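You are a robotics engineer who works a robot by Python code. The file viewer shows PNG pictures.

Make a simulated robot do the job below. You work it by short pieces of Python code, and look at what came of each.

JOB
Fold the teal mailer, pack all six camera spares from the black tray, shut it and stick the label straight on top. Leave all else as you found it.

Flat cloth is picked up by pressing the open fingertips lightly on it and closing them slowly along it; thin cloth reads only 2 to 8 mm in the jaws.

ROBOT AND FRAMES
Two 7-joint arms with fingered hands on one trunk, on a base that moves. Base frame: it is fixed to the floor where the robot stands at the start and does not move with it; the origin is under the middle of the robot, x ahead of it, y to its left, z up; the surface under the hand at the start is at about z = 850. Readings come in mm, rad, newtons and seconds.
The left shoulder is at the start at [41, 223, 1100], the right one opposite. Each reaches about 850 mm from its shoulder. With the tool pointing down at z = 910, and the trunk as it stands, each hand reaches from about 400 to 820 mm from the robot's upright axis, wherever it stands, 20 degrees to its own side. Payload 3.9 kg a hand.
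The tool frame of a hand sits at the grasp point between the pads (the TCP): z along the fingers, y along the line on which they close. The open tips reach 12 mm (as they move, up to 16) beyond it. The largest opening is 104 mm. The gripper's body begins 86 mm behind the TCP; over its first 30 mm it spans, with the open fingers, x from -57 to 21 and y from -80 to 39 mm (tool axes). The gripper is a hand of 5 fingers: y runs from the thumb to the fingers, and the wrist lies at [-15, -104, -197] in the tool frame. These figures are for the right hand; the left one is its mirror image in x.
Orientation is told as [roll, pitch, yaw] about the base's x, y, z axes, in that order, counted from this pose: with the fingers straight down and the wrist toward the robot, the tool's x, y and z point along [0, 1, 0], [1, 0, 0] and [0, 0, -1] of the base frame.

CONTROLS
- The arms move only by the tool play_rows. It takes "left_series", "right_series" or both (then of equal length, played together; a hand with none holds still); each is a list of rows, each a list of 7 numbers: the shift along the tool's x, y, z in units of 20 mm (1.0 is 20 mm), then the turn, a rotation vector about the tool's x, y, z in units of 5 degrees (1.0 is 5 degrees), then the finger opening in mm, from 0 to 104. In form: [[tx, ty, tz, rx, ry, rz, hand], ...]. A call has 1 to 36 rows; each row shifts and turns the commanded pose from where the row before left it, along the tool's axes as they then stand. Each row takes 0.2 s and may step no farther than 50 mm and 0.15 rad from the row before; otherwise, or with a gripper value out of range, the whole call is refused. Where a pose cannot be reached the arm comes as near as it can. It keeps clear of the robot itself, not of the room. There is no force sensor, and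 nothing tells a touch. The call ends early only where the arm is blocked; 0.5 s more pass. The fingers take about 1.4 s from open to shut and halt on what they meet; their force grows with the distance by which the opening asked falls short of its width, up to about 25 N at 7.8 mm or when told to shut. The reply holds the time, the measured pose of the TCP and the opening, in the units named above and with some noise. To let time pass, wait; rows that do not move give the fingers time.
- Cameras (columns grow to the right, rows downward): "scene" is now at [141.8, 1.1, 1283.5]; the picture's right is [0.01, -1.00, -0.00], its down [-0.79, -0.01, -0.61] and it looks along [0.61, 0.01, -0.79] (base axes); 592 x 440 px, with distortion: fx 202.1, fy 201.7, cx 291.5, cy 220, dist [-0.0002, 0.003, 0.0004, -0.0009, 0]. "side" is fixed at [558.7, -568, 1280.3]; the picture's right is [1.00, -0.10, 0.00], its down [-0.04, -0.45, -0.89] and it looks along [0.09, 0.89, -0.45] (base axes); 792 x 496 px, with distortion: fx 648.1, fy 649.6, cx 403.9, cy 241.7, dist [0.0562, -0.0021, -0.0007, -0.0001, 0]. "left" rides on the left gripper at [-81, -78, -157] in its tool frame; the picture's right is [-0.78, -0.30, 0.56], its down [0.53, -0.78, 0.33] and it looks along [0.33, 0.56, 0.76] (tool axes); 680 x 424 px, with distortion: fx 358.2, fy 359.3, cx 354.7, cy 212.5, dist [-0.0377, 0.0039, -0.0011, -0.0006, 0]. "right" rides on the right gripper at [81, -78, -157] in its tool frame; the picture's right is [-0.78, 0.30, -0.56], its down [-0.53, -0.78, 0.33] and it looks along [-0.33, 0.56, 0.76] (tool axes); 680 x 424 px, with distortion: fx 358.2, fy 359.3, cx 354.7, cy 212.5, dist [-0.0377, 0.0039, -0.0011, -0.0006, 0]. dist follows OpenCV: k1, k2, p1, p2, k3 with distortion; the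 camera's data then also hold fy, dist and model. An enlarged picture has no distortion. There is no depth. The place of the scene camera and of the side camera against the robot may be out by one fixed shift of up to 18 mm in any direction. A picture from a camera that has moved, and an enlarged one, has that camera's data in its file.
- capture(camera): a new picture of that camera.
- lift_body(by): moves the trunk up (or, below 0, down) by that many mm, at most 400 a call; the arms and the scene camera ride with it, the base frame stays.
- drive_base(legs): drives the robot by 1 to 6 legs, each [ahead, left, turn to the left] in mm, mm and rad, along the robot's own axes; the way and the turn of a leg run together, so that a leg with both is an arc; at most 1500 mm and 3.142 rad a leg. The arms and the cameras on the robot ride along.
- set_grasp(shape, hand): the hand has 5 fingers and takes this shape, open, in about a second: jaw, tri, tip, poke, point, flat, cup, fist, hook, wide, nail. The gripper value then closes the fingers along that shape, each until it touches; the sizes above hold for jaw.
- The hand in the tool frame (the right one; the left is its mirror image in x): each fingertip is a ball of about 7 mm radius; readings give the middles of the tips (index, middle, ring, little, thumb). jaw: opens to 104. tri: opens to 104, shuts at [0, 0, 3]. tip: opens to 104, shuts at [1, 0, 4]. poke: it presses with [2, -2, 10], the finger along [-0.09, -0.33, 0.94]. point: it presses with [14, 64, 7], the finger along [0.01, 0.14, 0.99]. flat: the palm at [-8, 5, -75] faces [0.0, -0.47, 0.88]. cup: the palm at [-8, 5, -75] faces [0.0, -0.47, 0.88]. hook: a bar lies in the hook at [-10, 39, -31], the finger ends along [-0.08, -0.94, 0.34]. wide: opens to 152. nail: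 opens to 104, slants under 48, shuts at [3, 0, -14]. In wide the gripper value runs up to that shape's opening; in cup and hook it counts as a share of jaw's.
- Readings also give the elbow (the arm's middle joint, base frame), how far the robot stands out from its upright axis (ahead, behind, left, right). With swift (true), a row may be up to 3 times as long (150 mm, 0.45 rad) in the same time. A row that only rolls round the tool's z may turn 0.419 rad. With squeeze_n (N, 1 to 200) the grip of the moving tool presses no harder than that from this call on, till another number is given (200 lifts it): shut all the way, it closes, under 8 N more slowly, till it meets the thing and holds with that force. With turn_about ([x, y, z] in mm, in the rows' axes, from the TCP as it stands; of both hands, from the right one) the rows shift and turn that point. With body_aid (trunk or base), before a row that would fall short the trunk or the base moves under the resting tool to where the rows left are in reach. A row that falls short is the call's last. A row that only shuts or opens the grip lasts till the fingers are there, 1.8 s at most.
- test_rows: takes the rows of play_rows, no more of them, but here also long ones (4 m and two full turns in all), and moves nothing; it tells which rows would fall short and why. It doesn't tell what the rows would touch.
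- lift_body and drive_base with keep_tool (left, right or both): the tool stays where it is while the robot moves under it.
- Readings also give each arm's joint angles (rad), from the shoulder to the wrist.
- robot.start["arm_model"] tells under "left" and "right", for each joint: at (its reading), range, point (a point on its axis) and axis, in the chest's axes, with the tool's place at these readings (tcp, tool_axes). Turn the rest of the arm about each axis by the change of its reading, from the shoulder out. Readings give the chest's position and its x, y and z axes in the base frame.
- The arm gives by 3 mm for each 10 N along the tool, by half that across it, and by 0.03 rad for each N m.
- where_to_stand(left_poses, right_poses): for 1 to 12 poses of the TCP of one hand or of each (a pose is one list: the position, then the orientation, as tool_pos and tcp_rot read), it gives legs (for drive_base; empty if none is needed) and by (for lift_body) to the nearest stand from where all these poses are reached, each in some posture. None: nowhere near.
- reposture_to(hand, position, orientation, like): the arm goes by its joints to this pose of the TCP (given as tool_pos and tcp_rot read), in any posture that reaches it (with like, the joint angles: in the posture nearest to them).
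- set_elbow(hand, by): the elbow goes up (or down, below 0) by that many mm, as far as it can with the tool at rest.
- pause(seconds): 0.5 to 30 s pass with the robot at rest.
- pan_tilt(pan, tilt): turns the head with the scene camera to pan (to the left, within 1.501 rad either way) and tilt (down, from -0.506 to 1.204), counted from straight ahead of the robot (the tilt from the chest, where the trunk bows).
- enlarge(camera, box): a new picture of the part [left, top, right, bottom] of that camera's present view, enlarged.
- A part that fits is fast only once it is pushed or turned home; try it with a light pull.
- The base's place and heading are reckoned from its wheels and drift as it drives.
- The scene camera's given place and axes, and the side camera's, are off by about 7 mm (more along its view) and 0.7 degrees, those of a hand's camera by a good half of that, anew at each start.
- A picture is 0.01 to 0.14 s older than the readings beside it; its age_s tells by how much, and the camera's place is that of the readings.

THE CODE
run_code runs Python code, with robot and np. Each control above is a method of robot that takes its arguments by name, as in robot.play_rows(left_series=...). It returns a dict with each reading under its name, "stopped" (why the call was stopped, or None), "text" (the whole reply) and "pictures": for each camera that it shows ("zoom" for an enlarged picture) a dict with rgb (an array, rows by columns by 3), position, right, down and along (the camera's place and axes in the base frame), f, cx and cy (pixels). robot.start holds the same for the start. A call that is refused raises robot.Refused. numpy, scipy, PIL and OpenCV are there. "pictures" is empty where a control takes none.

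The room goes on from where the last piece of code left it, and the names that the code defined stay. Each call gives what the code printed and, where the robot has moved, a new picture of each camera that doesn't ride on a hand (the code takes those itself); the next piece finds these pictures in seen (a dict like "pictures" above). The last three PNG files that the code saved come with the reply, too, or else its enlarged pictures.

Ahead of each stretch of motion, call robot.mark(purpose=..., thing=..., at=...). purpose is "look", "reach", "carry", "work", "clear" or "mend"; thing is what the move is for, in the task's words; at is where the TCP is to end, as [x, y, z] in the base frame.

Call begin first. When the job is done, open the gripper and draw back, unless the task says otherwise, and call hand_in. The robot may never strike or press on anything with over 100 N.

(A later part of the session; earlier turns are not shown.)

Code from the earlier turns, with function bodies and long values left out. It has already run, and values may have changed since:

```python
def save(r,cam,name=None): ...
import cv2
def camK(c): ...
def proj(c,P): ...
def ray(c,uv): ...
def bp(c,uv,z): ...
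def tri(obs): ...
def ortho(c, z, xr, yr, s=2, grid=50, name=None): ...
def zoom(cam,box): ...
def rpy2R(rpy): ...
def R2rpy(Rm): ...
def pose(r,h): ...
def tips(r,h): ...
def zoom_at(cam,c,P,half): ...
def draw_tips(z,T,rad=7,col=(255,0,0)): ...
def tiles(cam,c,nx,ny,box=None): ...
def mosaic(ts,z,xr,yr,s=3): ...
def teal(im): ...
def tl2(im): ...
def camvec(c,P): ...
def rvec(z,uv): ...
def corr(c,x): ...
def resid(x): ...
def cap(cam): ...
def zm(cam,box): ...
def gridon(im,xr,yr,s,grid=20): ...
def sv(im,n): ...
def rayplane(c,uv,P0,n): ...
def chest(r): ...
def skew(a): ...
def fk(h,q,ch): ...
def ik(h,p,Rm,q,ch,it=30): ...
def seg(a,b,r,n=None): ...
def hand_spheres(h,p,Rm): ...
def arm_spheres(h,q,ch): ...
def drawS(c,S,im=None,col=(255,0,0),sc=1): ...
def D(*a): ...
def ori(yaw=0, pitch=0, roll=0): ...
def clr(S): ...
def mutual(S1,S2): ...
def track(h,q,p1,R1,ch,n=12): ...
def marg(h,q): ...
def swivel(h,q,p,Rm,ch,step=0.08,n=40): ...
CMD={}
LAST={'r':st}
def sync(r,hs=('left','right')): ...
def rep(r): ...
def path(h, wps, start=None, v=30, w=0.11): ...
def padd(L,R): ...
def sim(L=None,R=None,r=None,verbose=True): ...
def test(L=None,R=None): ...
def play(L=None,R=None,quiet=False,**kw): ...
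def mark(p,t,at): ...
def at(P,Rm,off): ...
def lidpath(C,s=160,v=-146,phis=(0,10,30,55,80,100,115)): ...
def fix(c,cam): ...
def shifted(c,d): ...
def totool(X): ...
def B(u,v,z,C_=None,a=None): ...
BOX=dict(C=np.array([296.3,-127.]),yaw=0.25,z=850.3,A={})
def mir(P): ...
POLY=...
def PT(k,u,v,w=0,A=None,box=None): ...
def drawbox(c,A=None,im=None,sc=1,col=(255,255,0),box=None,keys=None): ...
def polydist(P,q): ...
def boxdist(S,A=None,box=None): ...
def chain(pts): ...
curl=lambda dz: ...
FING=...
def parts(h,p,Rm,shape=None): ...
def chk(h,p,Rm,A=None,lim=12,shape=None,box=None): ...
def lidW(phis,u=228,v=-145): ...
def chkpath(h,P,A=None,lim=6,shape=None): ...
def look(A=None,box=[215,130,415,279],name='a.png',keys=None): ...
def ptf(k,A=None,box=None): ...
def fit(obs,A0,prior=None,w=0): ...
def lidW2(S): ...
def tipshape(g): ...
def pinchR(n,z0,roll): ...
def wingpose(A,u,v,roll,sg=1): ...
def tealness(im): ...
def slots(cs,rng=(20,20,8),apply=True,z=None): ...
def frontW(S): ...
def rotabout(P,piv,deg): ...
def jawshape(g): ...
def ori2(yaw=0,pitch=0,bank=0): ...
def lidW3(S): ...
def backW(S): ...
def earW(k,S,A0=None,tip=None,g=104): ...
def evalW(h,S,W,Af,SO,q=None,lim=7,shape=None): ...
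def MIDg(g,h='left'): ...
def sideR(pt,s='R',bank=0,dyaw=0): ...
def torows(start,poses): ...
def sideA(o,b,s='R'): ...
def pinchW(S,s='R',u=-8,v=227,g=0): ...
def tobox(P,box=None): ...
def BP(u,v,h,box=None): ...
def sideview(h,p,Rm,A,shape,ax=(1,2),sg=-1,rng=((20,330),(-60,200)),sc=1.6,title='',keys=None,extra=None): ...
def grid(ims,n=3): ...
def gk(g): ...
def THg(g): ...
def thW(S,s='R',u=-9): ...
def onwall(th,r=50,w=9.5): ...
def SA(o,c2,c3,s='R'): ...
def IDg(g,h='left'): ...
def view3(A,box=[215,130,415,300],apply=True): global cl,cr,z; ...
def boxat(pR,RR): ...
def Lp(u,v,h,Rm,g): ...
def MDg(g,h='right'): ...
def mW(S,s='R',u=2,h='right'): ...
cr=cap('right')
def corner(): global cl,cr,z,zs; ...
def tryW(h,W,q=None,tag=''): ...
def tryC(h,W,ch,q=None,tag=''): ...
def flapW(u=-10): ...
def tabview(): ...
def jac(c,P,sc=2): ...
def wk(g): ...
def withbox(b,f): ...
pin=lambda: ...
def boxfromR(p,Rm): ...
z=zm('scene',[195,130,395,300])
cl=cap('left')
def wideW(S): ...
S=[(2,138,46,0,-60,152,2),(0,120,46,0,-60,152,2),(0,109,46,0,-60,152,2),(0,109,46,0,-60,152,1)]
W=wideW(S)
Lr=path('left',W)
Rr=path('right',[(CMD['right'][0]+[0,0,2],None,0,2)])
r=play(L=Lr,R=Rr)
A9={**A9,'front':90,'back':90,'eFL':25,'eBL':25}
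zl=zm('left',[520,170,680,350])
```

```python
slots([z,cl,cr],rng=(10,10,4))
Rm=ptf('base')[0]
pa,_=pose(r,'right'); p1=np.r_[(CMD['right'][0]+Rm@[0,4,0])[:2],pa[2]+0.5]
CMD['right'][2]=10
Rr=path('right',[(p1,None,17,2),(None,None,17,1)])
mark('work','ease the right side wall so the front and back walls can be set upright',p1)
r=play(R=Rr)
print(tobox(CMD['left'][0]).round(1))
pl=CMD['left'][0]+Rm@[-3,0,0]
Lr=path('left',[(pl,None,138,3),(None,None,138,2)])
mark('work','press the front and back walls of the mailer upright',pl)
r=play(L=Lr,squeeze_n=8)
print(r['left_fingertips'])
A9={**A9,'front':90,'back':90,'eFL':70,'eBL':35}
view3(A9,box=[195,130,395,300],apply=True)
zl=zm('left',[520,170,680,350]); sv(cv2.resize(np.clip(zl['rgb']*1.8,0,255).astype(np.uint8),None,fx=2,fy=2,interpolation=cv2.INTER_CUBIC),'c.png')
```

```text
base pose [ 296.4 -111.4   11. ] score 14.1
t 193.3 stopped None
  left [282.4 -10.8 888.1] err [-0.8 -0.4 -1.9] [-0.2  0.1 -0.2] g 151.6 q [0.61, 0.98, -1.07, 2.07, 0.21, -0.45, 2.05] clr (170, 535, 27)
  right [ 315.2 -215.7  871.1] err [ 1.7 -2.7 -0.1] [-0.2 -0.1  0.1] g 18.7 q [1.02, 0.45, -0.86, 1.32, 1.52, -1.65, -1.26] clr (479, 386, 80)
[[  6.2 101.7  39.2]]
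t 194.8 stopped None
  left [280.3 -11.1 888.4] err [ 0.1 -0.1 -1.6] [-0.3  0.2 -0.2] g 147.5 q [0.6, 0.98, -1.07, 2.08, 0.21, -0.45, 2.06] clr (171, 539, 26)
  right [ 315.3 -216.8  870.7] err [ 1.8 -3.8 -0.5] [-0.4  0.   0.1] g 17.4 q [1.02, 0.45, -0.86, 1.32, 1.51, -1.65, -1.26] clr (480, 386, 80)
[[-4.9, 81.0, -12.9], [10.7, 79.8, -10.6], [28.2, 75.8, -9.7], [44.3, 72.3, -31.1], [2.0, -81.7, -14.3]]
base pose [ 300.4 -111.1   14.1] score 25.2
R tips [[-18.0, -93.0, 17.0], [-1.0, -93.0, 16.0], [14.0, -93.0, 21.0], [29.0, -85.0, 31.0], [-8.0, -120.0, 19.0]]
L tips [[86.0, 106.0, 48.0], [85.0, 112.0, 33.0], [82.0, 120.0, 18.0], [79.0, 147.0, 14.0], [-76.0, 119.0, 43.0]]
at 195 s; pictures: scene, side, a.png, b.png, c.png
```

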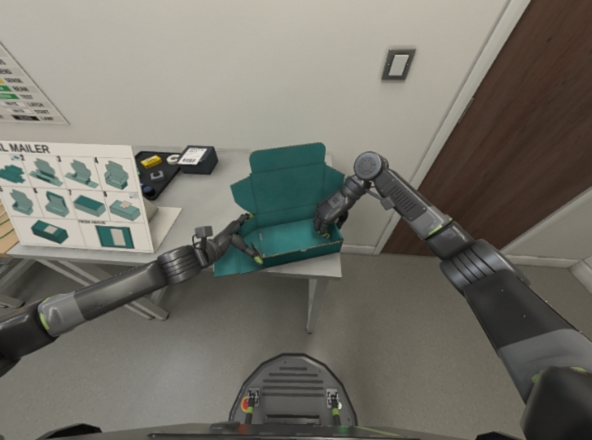

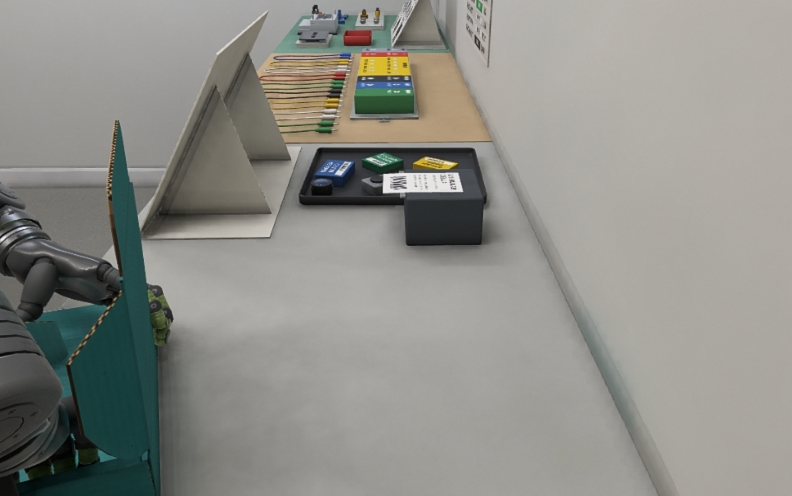

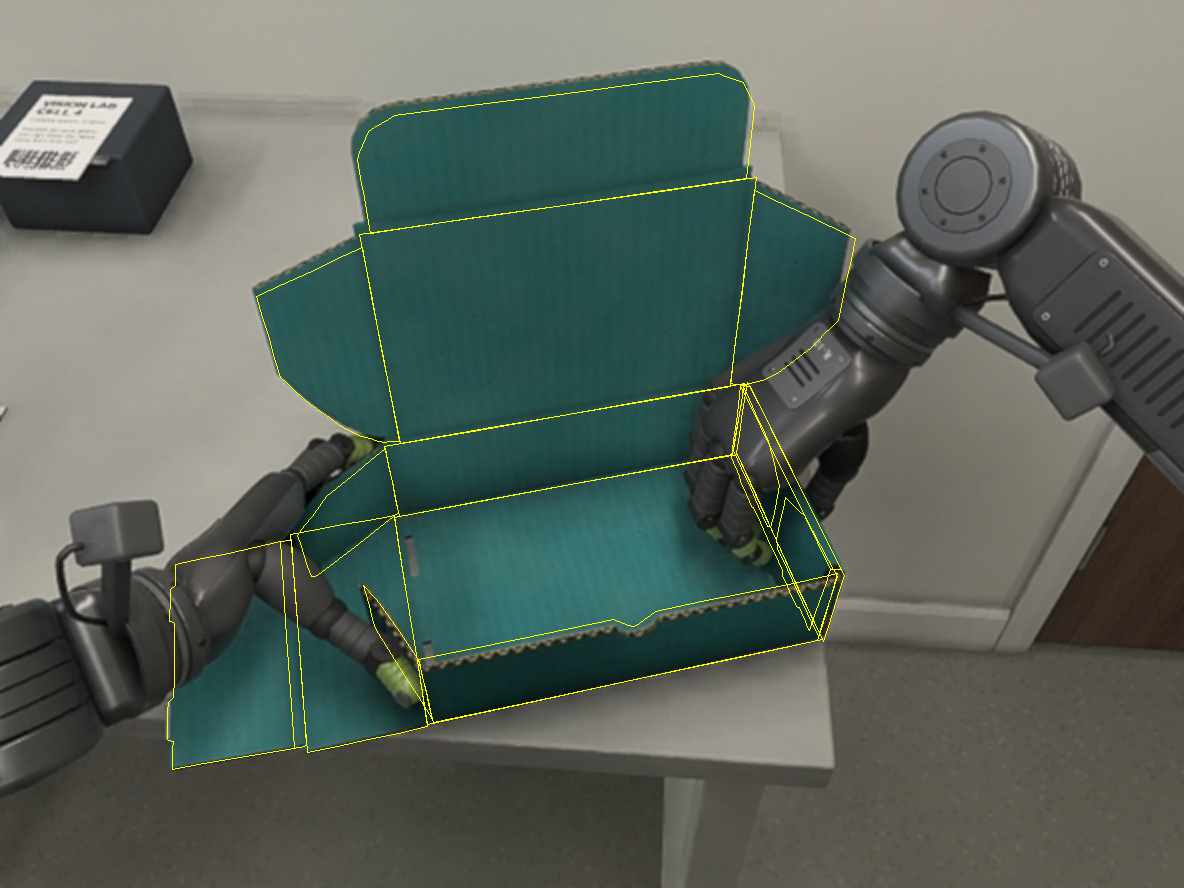

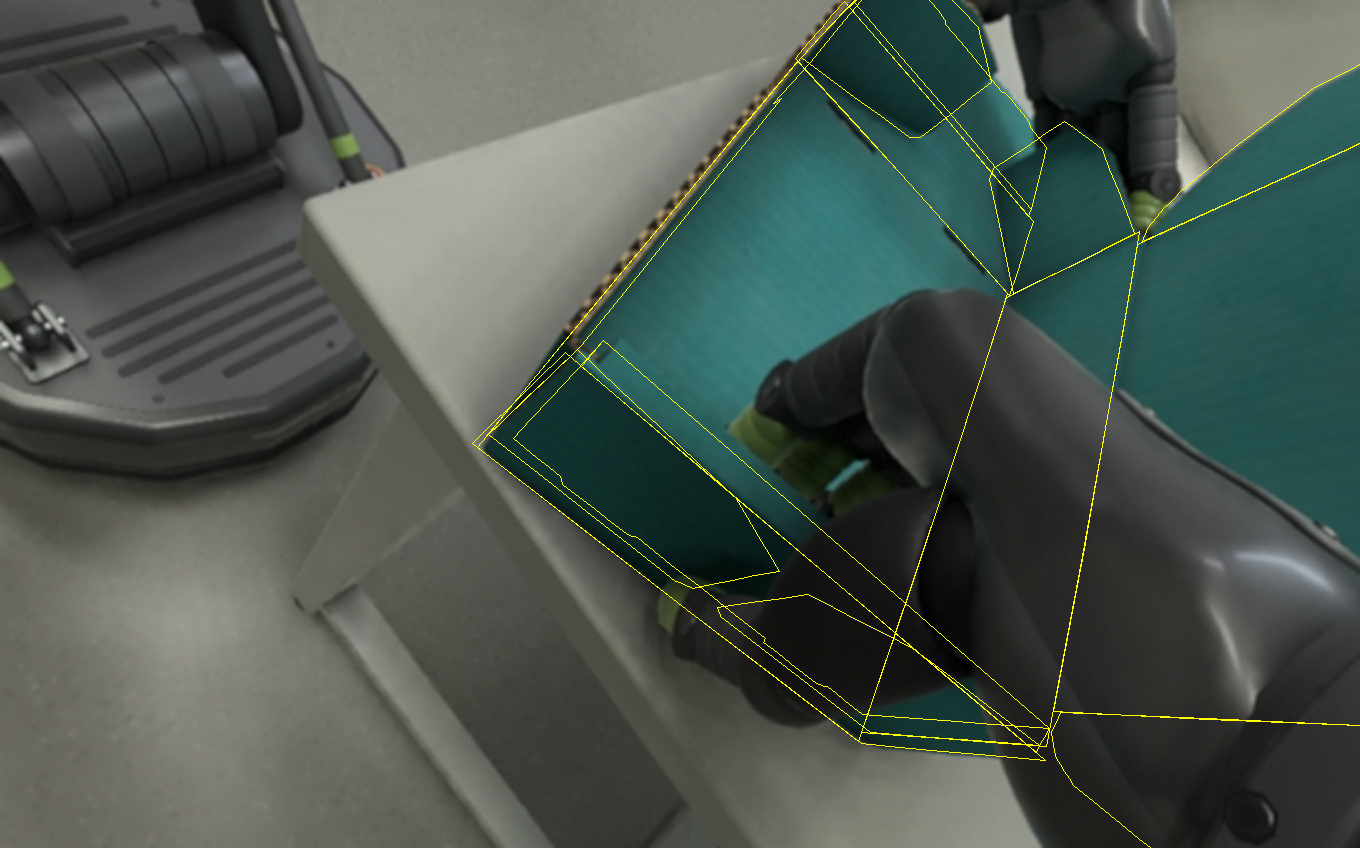

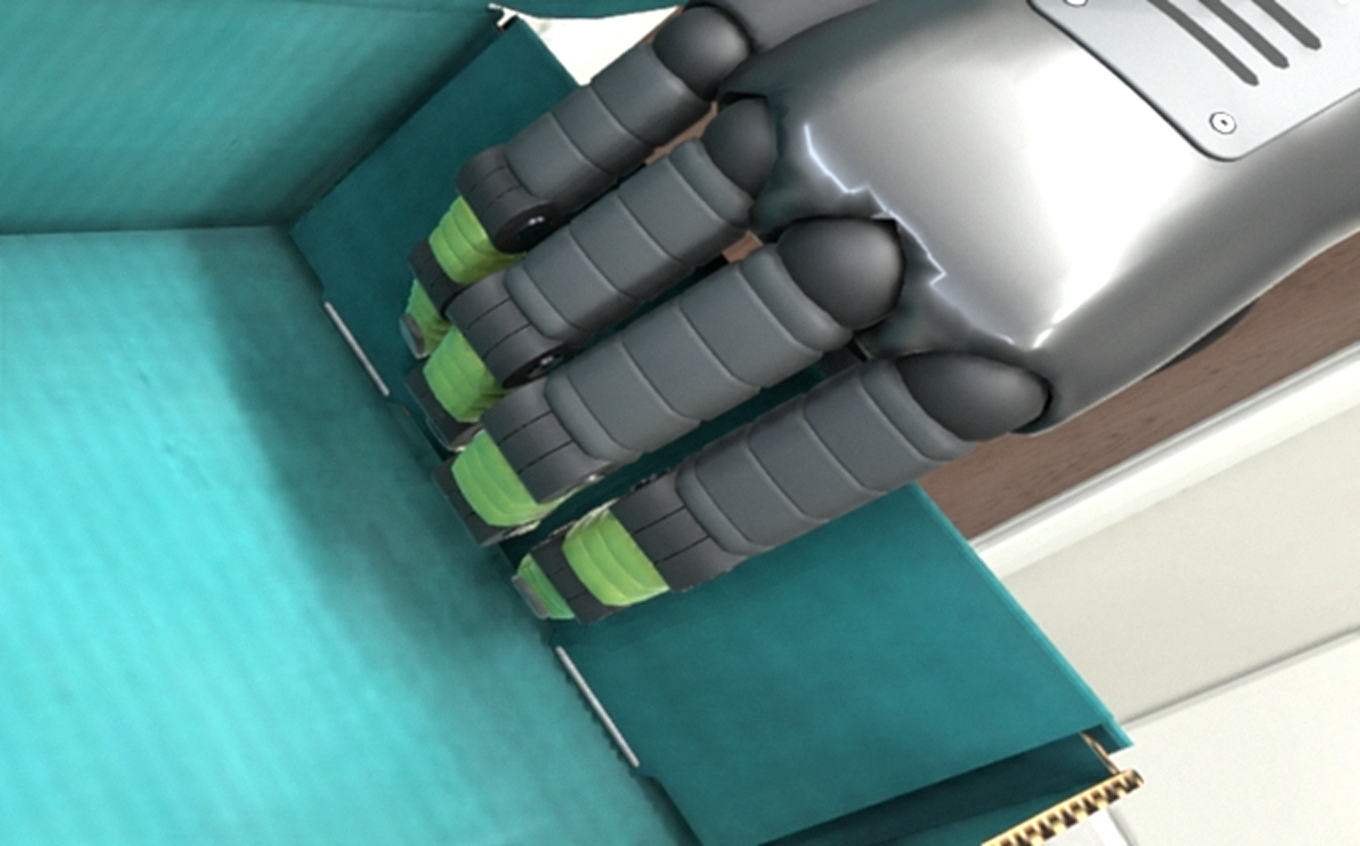

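```python
p1=CMD['right'][0]+ptf('base')[0]@[0,-5,0]
Rr=path('right',[(p1,None,0,2),(None,None,0,6)])+path('right',[(p1+[0,0,-8],None,0,3),(None,None,0,2)],start=[p1,CMD['right'][1],0])
mark('work','press the right inner wall of the mailer out against the ears and down into its slots',Rr[-1][0])
r=play(R=Rr,squeeze_n=200)
print(r['left_fingertips'],r['right_fingertips'])
view3(A9,box=[195,130,395,300],apply=True)
zl=zm('left',[520,170,680,350]); sv(cv2.resize(np.clip(zl['rgb']*1.8,0,255).astype(np.uint8),None,fx=2,fy=2,interpolation=cv2.INTER_CUBIC),'c.png')
zr=zm('right',[230,130,350,240]); sv(cv2.resize(np.clip(zr['rgb']*1.8,0,255).astype(np.uint8),None,fx=2,fy=2,interpolation=cv2.INTER_CUBIC),'b.png')
```

```text
t 197.9 stopped None
  left [279.8 -11.  888.3] err [-0.4 -0.  -1.8] [-0.2  0.2 -0.5] g 148.6 q [0.61, 0.98, -1.07, 2.08, 0.22, -0.45, 2.05] clr (170, 539, 25)
  right [ 316.2 -220.6  869.2] err [ 1.4 -2.7  6. ] [-0.2 -0.3 -0.1] g 10.9 q [1.02, 0.45, -0.85, 1.31, 1.51, -1.64, -1.28] clr (482, 386, 79)
[[-6.3, 77.3, -11.9], [11.6, 77.9, -10.2], [27.4, 75.6, -10.5], [44.2, 70.9, -29.6], [1.2, -81.2, -14.2]] [[6.0, 10.2, 1.6], [-10.3, 8.6, 2.0], [-26.7, 10.4, 0.1], [-41.8, 12.5, -12.0], [0.2, -8.8, 2.3]]
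base pose [ 300.  -110.9   14.1] score 20.5
R tips [[-18.0, -101.0, 16.0], [-2.0, -101.0, 16.0], [14.0, -96.0, 18.0], [29.0, -92.0, 30.0], [-10.0, -119.0, 17.0]]
L tips [[82.0, 105.0, 48.0], [83.0, 112.0, 32.0], [81.0, 120.0, 19.0], [78.0, 146.0, 14.0], [-76.0, 119.0, 44.0]]
at 198 s; pictures: scene, side, a.png, c.png, b.png
```

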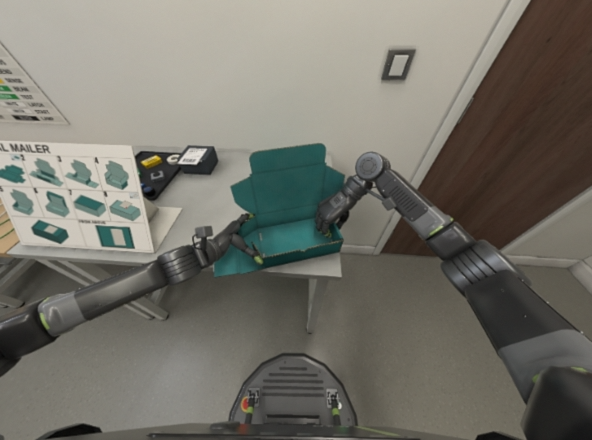

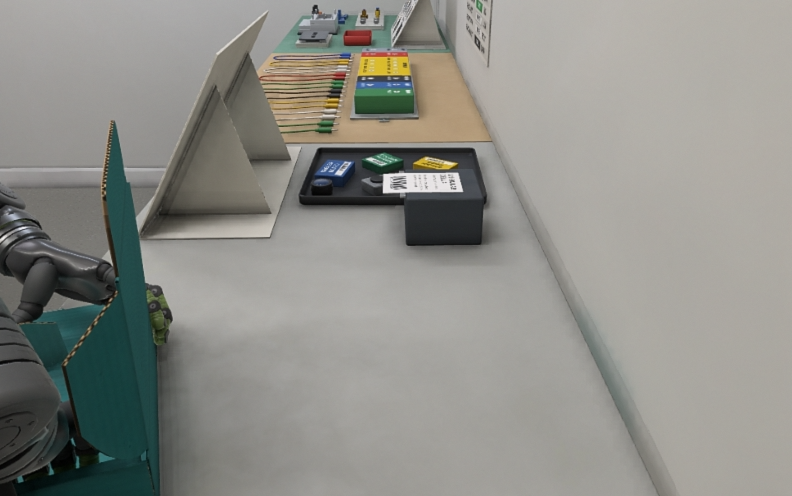

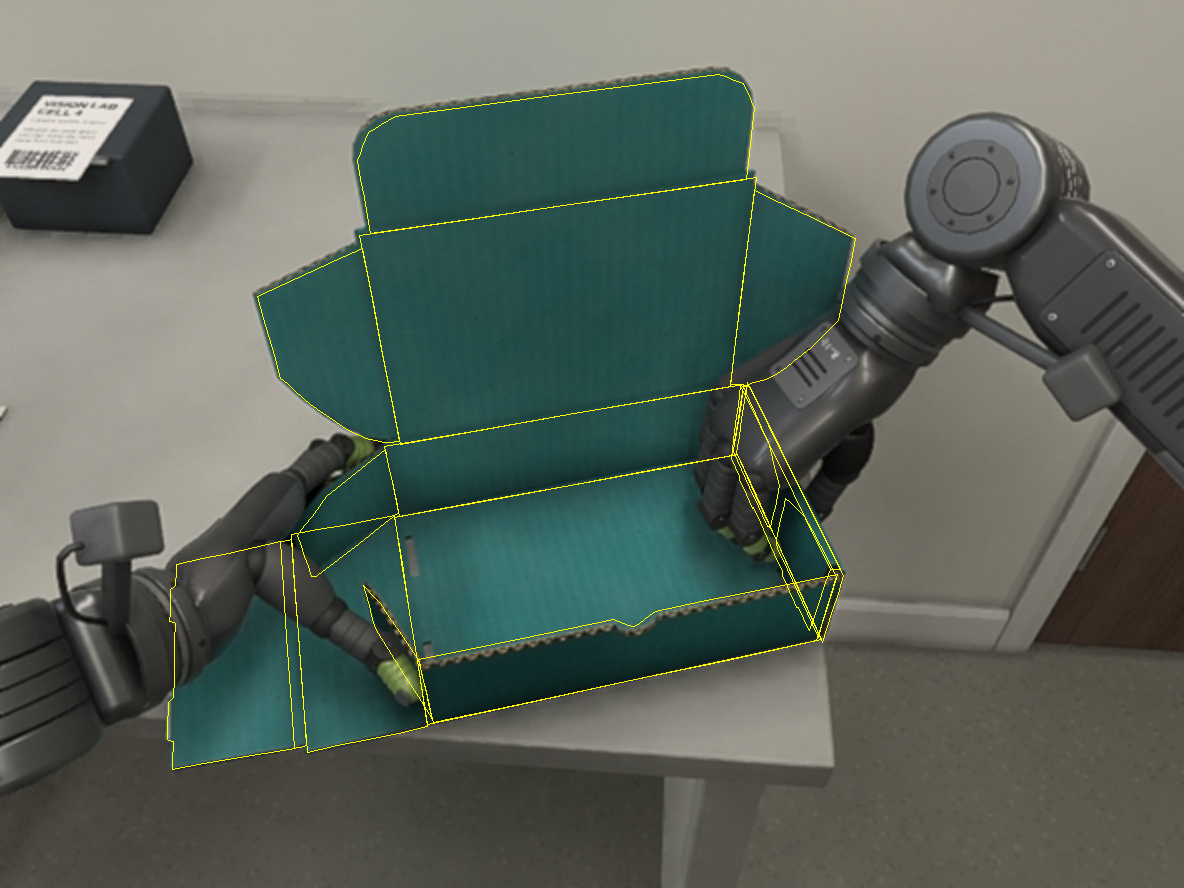

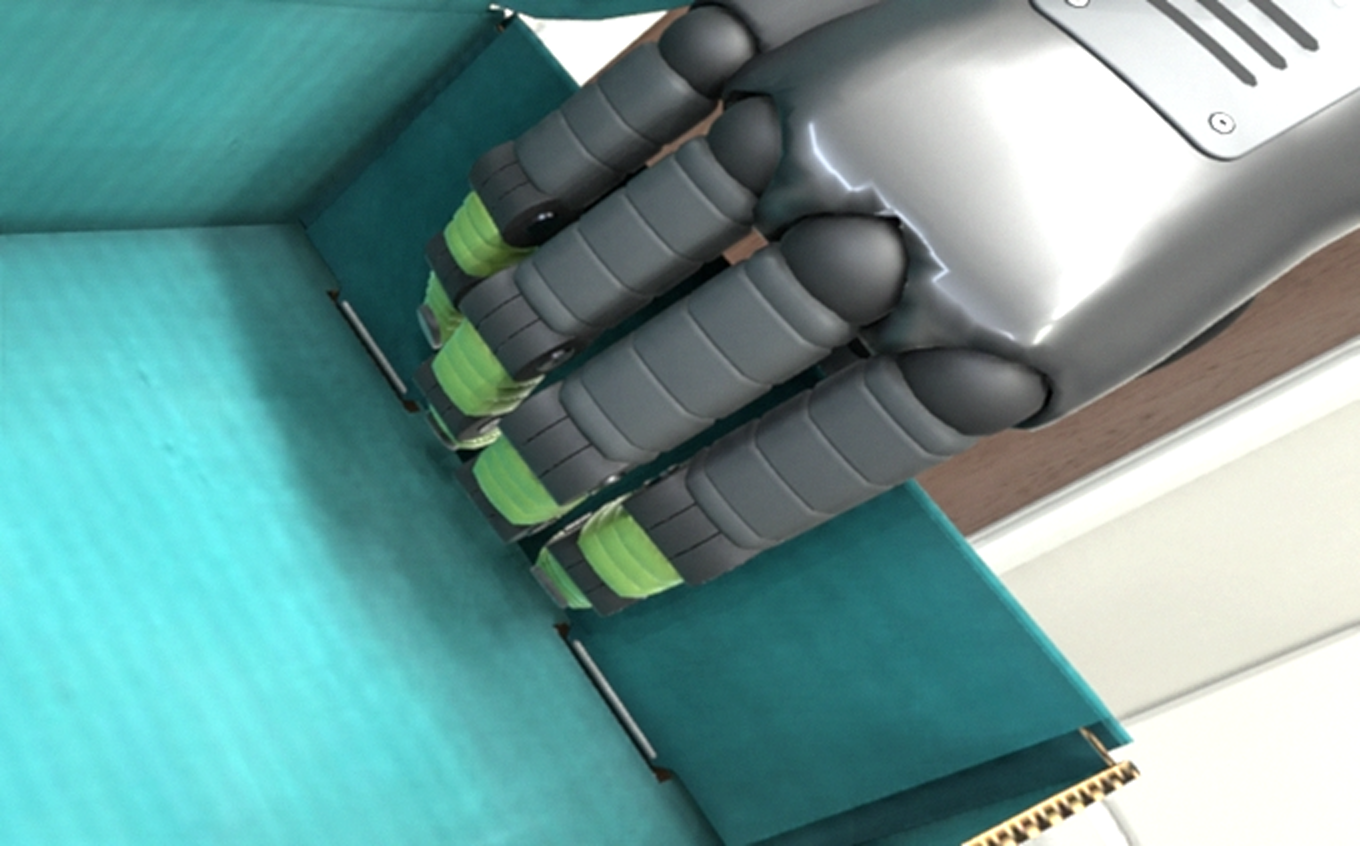

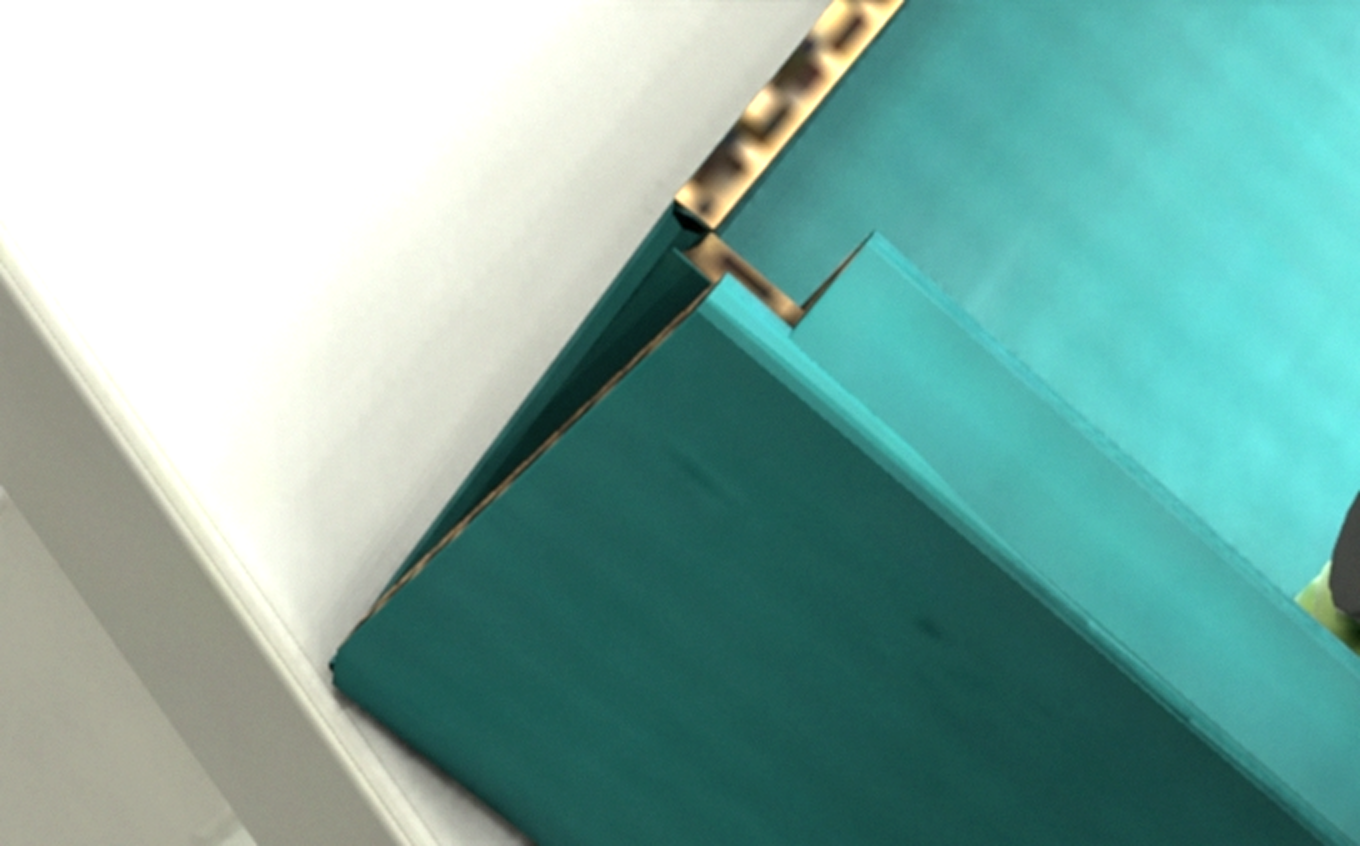

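```python
J,u0=jac(zr,BP(-73,-112,64)); d=np.array([873,231.])-[792,335]; print('spine dv,dh',np.linalg.solve(J[:,[1,2]],d).round(1))
zl=zm('left',[575,258,635,298]); sv(cv2.resize(np.clip(zl['rgb']*2.2,0,255).astype(np.uint8),None,fx=2,fy=2,interpolation=cv2.INTER_CUBIC),'c.png')
J,u0=jac(zl,BP(-24,-104.3,1.35)); print(J.round(1),u0)
zs=zm('scene',[326,232,348,258]); sv(cv2.resize(np.clip(zs['rgb']*2.0,0,255).astype(np.uint8),None,fx=2,fy=2,interpolation=cv2.INTER_CUBIC),'b.png')
print(jac(zs,BP(-73,-112,64)))
```

```text
spine dv,dh [ 9.1 -1.9]
[[-14.4 -13.3  18.1]
 [-21.7   3.5 -10.4]] [-615.098 1018.68 ]
(array([[ -4.528, -10.825,   2.112],
       [ -9.154,   2.215,  -6.787]]), array([768.772, 273.511]))
at 198 s; pictures: c.png, b.png
```

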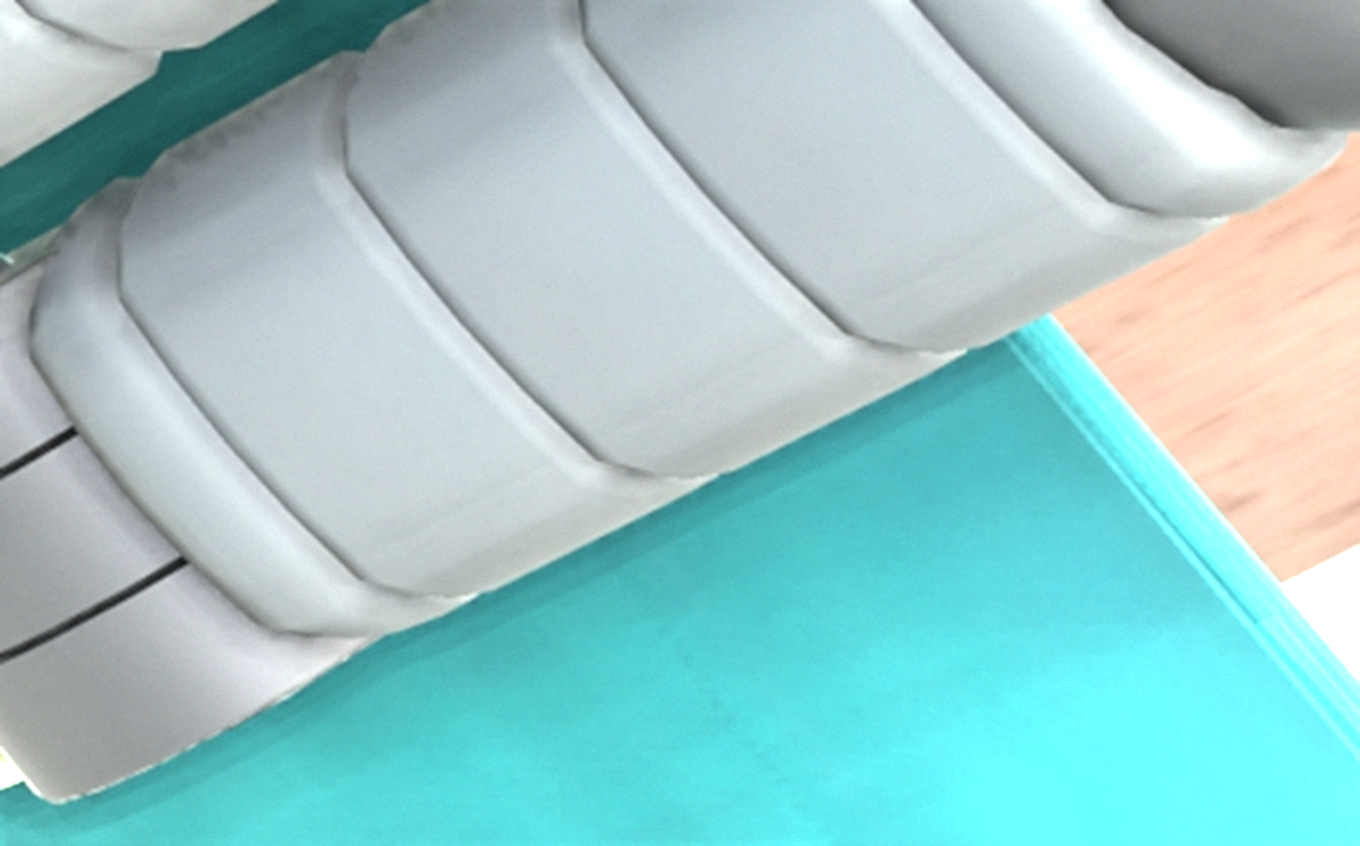

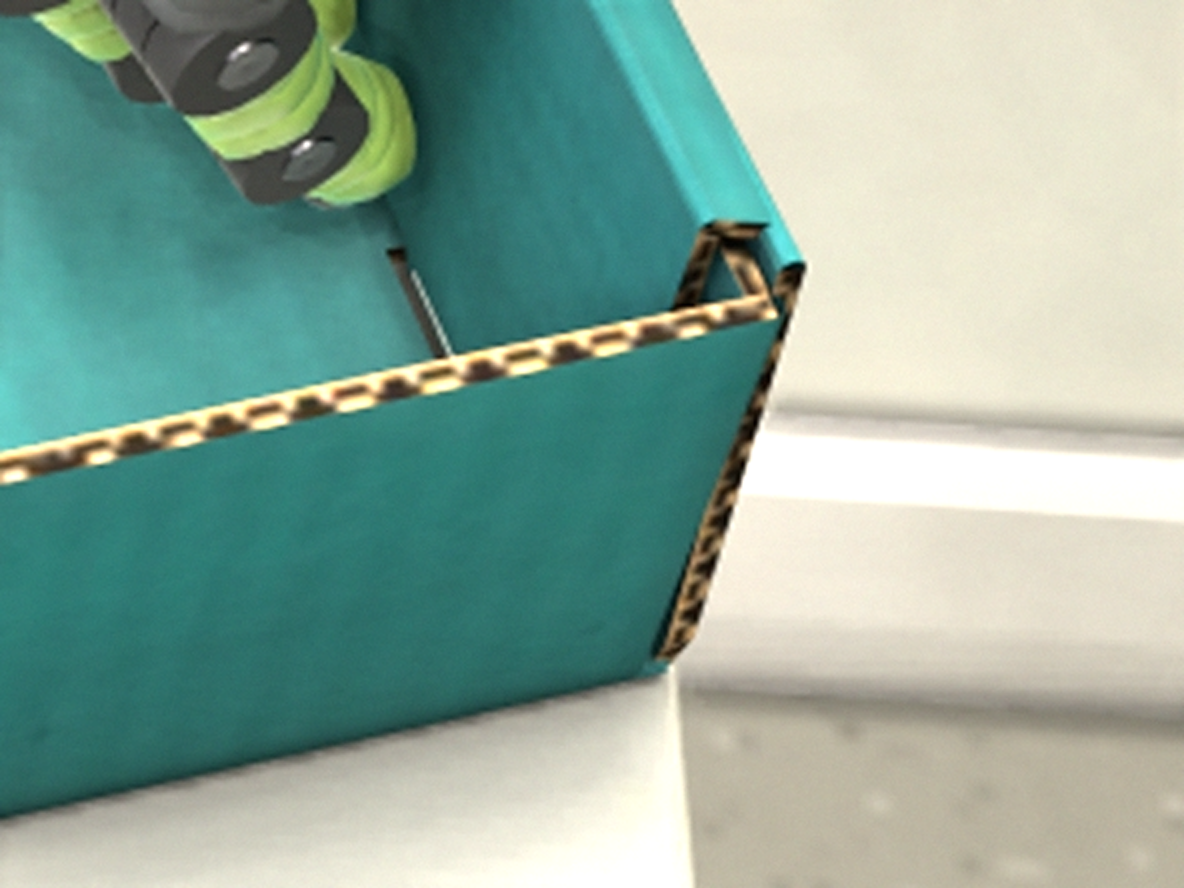

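```python
def tipmid(g): F=FING[wk(g)]; return np.array([0,0,(F['thumb'][-1,2]+F['index'][-1,2])/2])
def wideW(S): return [(at(BP(u,v,h),ori2(BOX['yaw']+yw,0,bk),tipmid(g)),ori2(BOX['yaw']+yw,0,bk),g,*n) for u,v,h,yw,bk,g,*n in S]
print(tobox(CMD['left'][0]+CMD['left'][1]@tipmid(148)).round())
S=[(2,128,46,0,-60,135,2),(0,143,46,0,-60,100,3),(0,146,46,0,-60,68,3),(0,118,46,0,-58,62,2),(0,84,46,0,-55,62,3)]
E=[(45,30),(45,42),(55,55),(90,90),(128,128)]
W=wideW(S); r=LAST['r']
SOR=np.vstack([arm_spheres('right',np.array(r['right_joint angles']),chest(r))]+list(parts('right',*pose(r,'right'),'j10').values()))
A9={**A9,'front':86,'back':88}
evalW('left',[(i,) for i in range(5)],W,lambda s:{**A9,'eFL':E[s[0]][0],'eBL':E[s[0]][1]},SOR,shape=wk)
def topview(h,p,Rm,A,shape,rng=((-130,130),(-200,260)),sc=1.5,title='',keys=None,extra=None,hmax=200):
    Wd=int((rng[1][1]-rng[1][0])*sc);H=int((rng[0][1]-rng[0][0])*sc); im=np.full((H,Wd,3),255,np.uint8)
    f=lambda q:(int((rng[1][1]-q[1])*sc),int((rng[0][1]-q[0])*sc))
    cols={'thumb':(255,0,0),'index':(0,160,0),'mid':(0,0,255),'ring':(200,0,200),'little':(0,180,180),'body':(150,150,150)}
    for hh,pp,RR,sh in [(h,p,Rm,shape)]+(extra or []):
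        for k,S_ in parts(hh,pp,RR,sh).items():
            for q,r_ in zip(tobox(S_[:,:3]),S_[:,3]):
                if q[2]-r_<hmax: cv2.circle(im,f(q),int(r_*sc),cols[k],1)
    for k,P in POLY.items():
        if keys and k not in keys: continue
        Rr_,t=ptf(k,A); Q=tobox(np.c_[np.array(P,float),np.zeros(len(P))]@Rr_.T+t)
        for a,b in zip(Q,np.roll(Q,-1,0)): cv2.line(im,f(a),f(b),(0,0,0),1)
    cv2.putText(im,title,(4,14),0,0.45,(0,0,0),1); return im
sv(grid([topview('left',p,Rm,{**A9,'eFL':e[0],'eBL':e[1]},wk(g),rng=((-120,120),(0,260)),sc=1.6,hmax=66,title=str(s)) for s,e,(p,Rm,g,n) in zip(S,E,W)]),'a.png')
```

```text
[[  6. 112.  45.]]
Traceback (most recent call last):
  File "code129", line 9, in <module>
    evalW('left',[(i,) for i in range(5)],W,lambda s:{**A9,'eFL':E[s[0]][0],'eBL':E[s[0]][1]},SOR,shape=wk)
    ~~~~~^^^^^^^^^^^^^^^^^^^^^^^^^^^^^^^^^^^^^^^^^^^^^^^^^^^^^^^^^^^^^^^^^^^^^^^^^^^^^^^^^^^^^^^^^^^^^^^^^^
  File "code67", line 15, in evalW
    for s,(p,Rm,g) in zip(S,W):
          ^^^^^^^^
ValueError: too many values to unpack (expected 3)
at 198 s; pictures: none, as the robot has not moved
```

```python
evalW('left',[(i,) for i in range(5)],[w[:3] for w in W],lambda s:{**A9,'eFL':E[s[0]][0],'eBL':E[s[0]][1]},SOR,shape=wk)
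def topview(h,p,Rm,A,shape,rng=((-130,130),(-200,260)),sc=1.5,title='',keys=None,extra=None,hmax=200):
    Wd=int((rng[1][1]-rng[1][0])*sc);H=int((rng[0][1]-rng[0][0])*sc); im=np.full((H,Wd,3),255,np.uint8)
    f=lambda q:(int((rng[1][1]-q[1])*sc),int((rng[0][1]-q[0])*sc))
    cols={'thumb':(255,0,0),'index':(0,160,0),'mid':(0,0,255),'ring':(200,0,200),'little':(0,180,180),'body':(150,150,150)}
    for hh,pp,RR,sh in [(h,p,Rm,shape)]+(extra or []):
        for k,S_ in parts(hh,pp,RR,sh).items():
            for q,r_ in zip(tobox(S_[:,:3]),S_[:,3]):
                if q[2]-r_<hmax: cv2.circle(im,f(q),int(r_*sc),cols[k],1)
    for k,P in POLY.items():
        if keys and k not in keys: continue
        Rr_,t=ptf(k,A); Q=tobox(np.c_[np.array(P,float),np.zeros(len(P))]@Rr_.T+t)
        for a,b in zip(Q,np.roll(Q,-1,0)): cv2.line(im,f(a),f(b),(0,0,0),1)
    cv2.putText(im,title,(4,14),0,0.45,(0,0,0),1); return im
sv(grid([topview('left',p,Rm,{**A9,'eFL':e[0],'eBL':e[1]},wk(g),rng=((-120,120),(0,260)),sc=1.6,hmax=66,title=str(s)) for s,e,(p,Rm,g,n) in zip(S,E,W)]),'a.png')
```

```text
0 [ 0.53  1.01 -1.01  2.12  0.15 -0.49  2.11] 0 ['index[20/20]-back 6', 'index[20/20]-eBL -1', 'mid[22/22]-eBL 4', 'thumb[21/21]-eFL 1'] 191 175
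1 [ 0.5   1.08 -0.99  2.14  0.15 -0.44  2.13] 0 ['index[19/19]-eBL -3', 'mid[21/21]-eBL 4', 'thumb[20/20]-eFL 1'] 201 168
2 [ 0.5   1.11 -0.98  2.15  0.16 -0.42  2.14] 0 ['index[18/18]-eBL -2', 'mid[20/20]-eBL 6', 'thumb[20/20]-eFL 0'] 201 166
3 [ 0.58  1.03 -1.03  2.16  0.19 -0.54  2.08] 0 ['index[18/18]-eBL -4', 'mid[20/20]-eBL 5', 'thumb[20/20]-eFL -1'] 173 181
4 [ 0.66  0.91 -1.08  2.15  0.22 -0.7   2.03] 0 ['index[18/18]-eBL -8', 'mid[20/20]-eBL -2', 'thumb[20/20]-eFL -6'] 139 194
at 198 s; pictures: a.png
```

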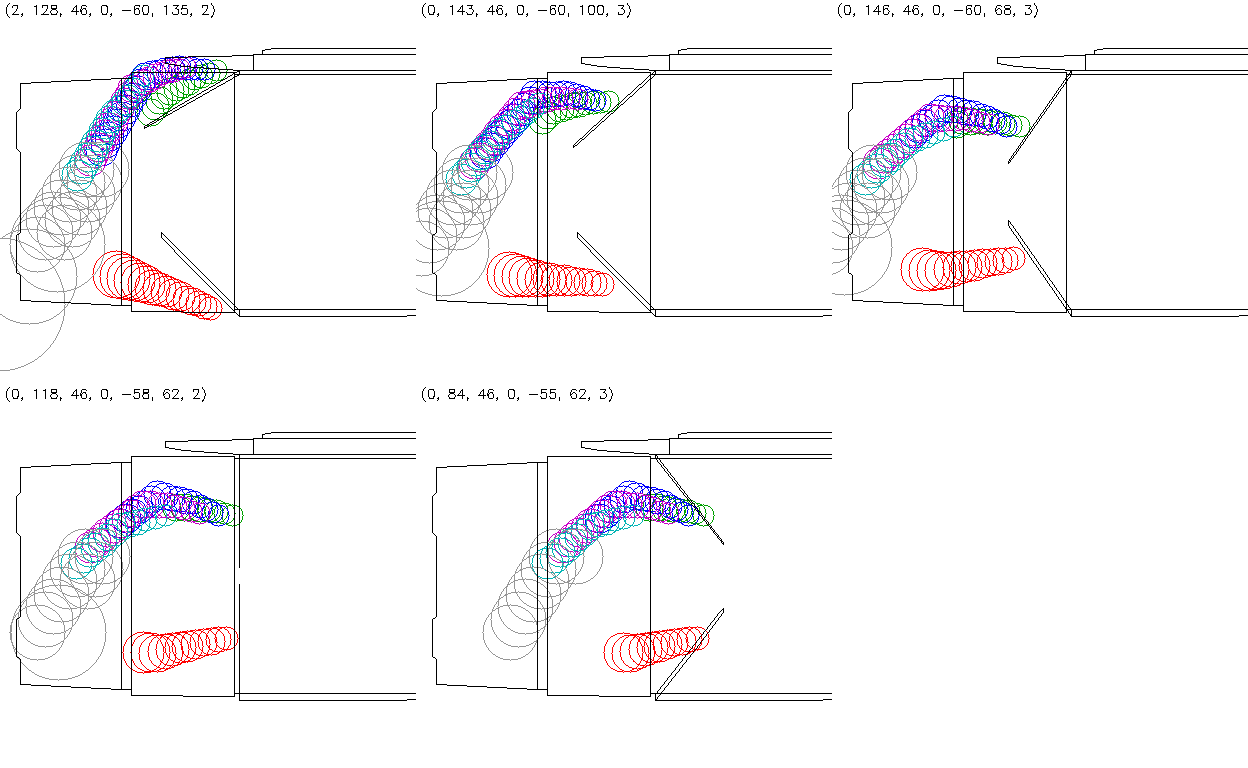

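```python
CMD['left'][2]=146
W=wideW([(2,128,46,0,-60,135,2),(0,142,46,0,-60,100,3),(0,143,45,0,-60,66,3)])
Lr=path('left',W); Rr=path('right',[(CMD['right'][0]+[0,0,3],None,0,2)])
mark('work','fold in the two left ears of the mailer',W[-1][0])
r=play(L=Lr,R=Rr); print(r['left_fingertips'])
view3({**A9,'eFL':57,'eBL':57},box=[195,130,395,300],apply=True)
```

```text
t 200.0 stopped None
  left [265.3  28.9 894.1] err [ 0.6 -0.6 -2.7] [-0.2 -0.1  0.2] g 118.3 q [0.48, 1.1, -0.96, 2.15, 0.14, -0.43, 2.13] clr (169, 560, 32)
  right [ 315.1 -217.7  869.2] err [0.3 0.2 3. ] [ 0.1 -0.3 -0. ] g 10.3 q [1.02, 0.45, -0.85, 1.32, 1.52, -1.64, -1.27] clr (480, 387, 80)
[[-5.8, 69.0, -3.8], [9.9, 62.7, 1.5], [28.0, 59.7, -1.3], [42.7, 56.2, -18.9], [-0.2, -64.9, -2.6]]
base pose [ 296.2 -108.    14.8] score 16.8
R tips [[-17.0, -100.0, 16.0], [2.0, -100.0, 16.0], [15.0, -97.0, 18.0], [30.0, -93.0, 30.0], [-8.0, -119.0, 17.0]]
L tips [[74.0, 140.0, 50.0], [68.0, 143.0, 34.0], [65.0, 155.0, 20.0], [62.0, 177.0, 16.0], [-60.0, 143.0, 45.0]]
at 201 s; pictures: scene, side, a.png, b.png, c.png
```

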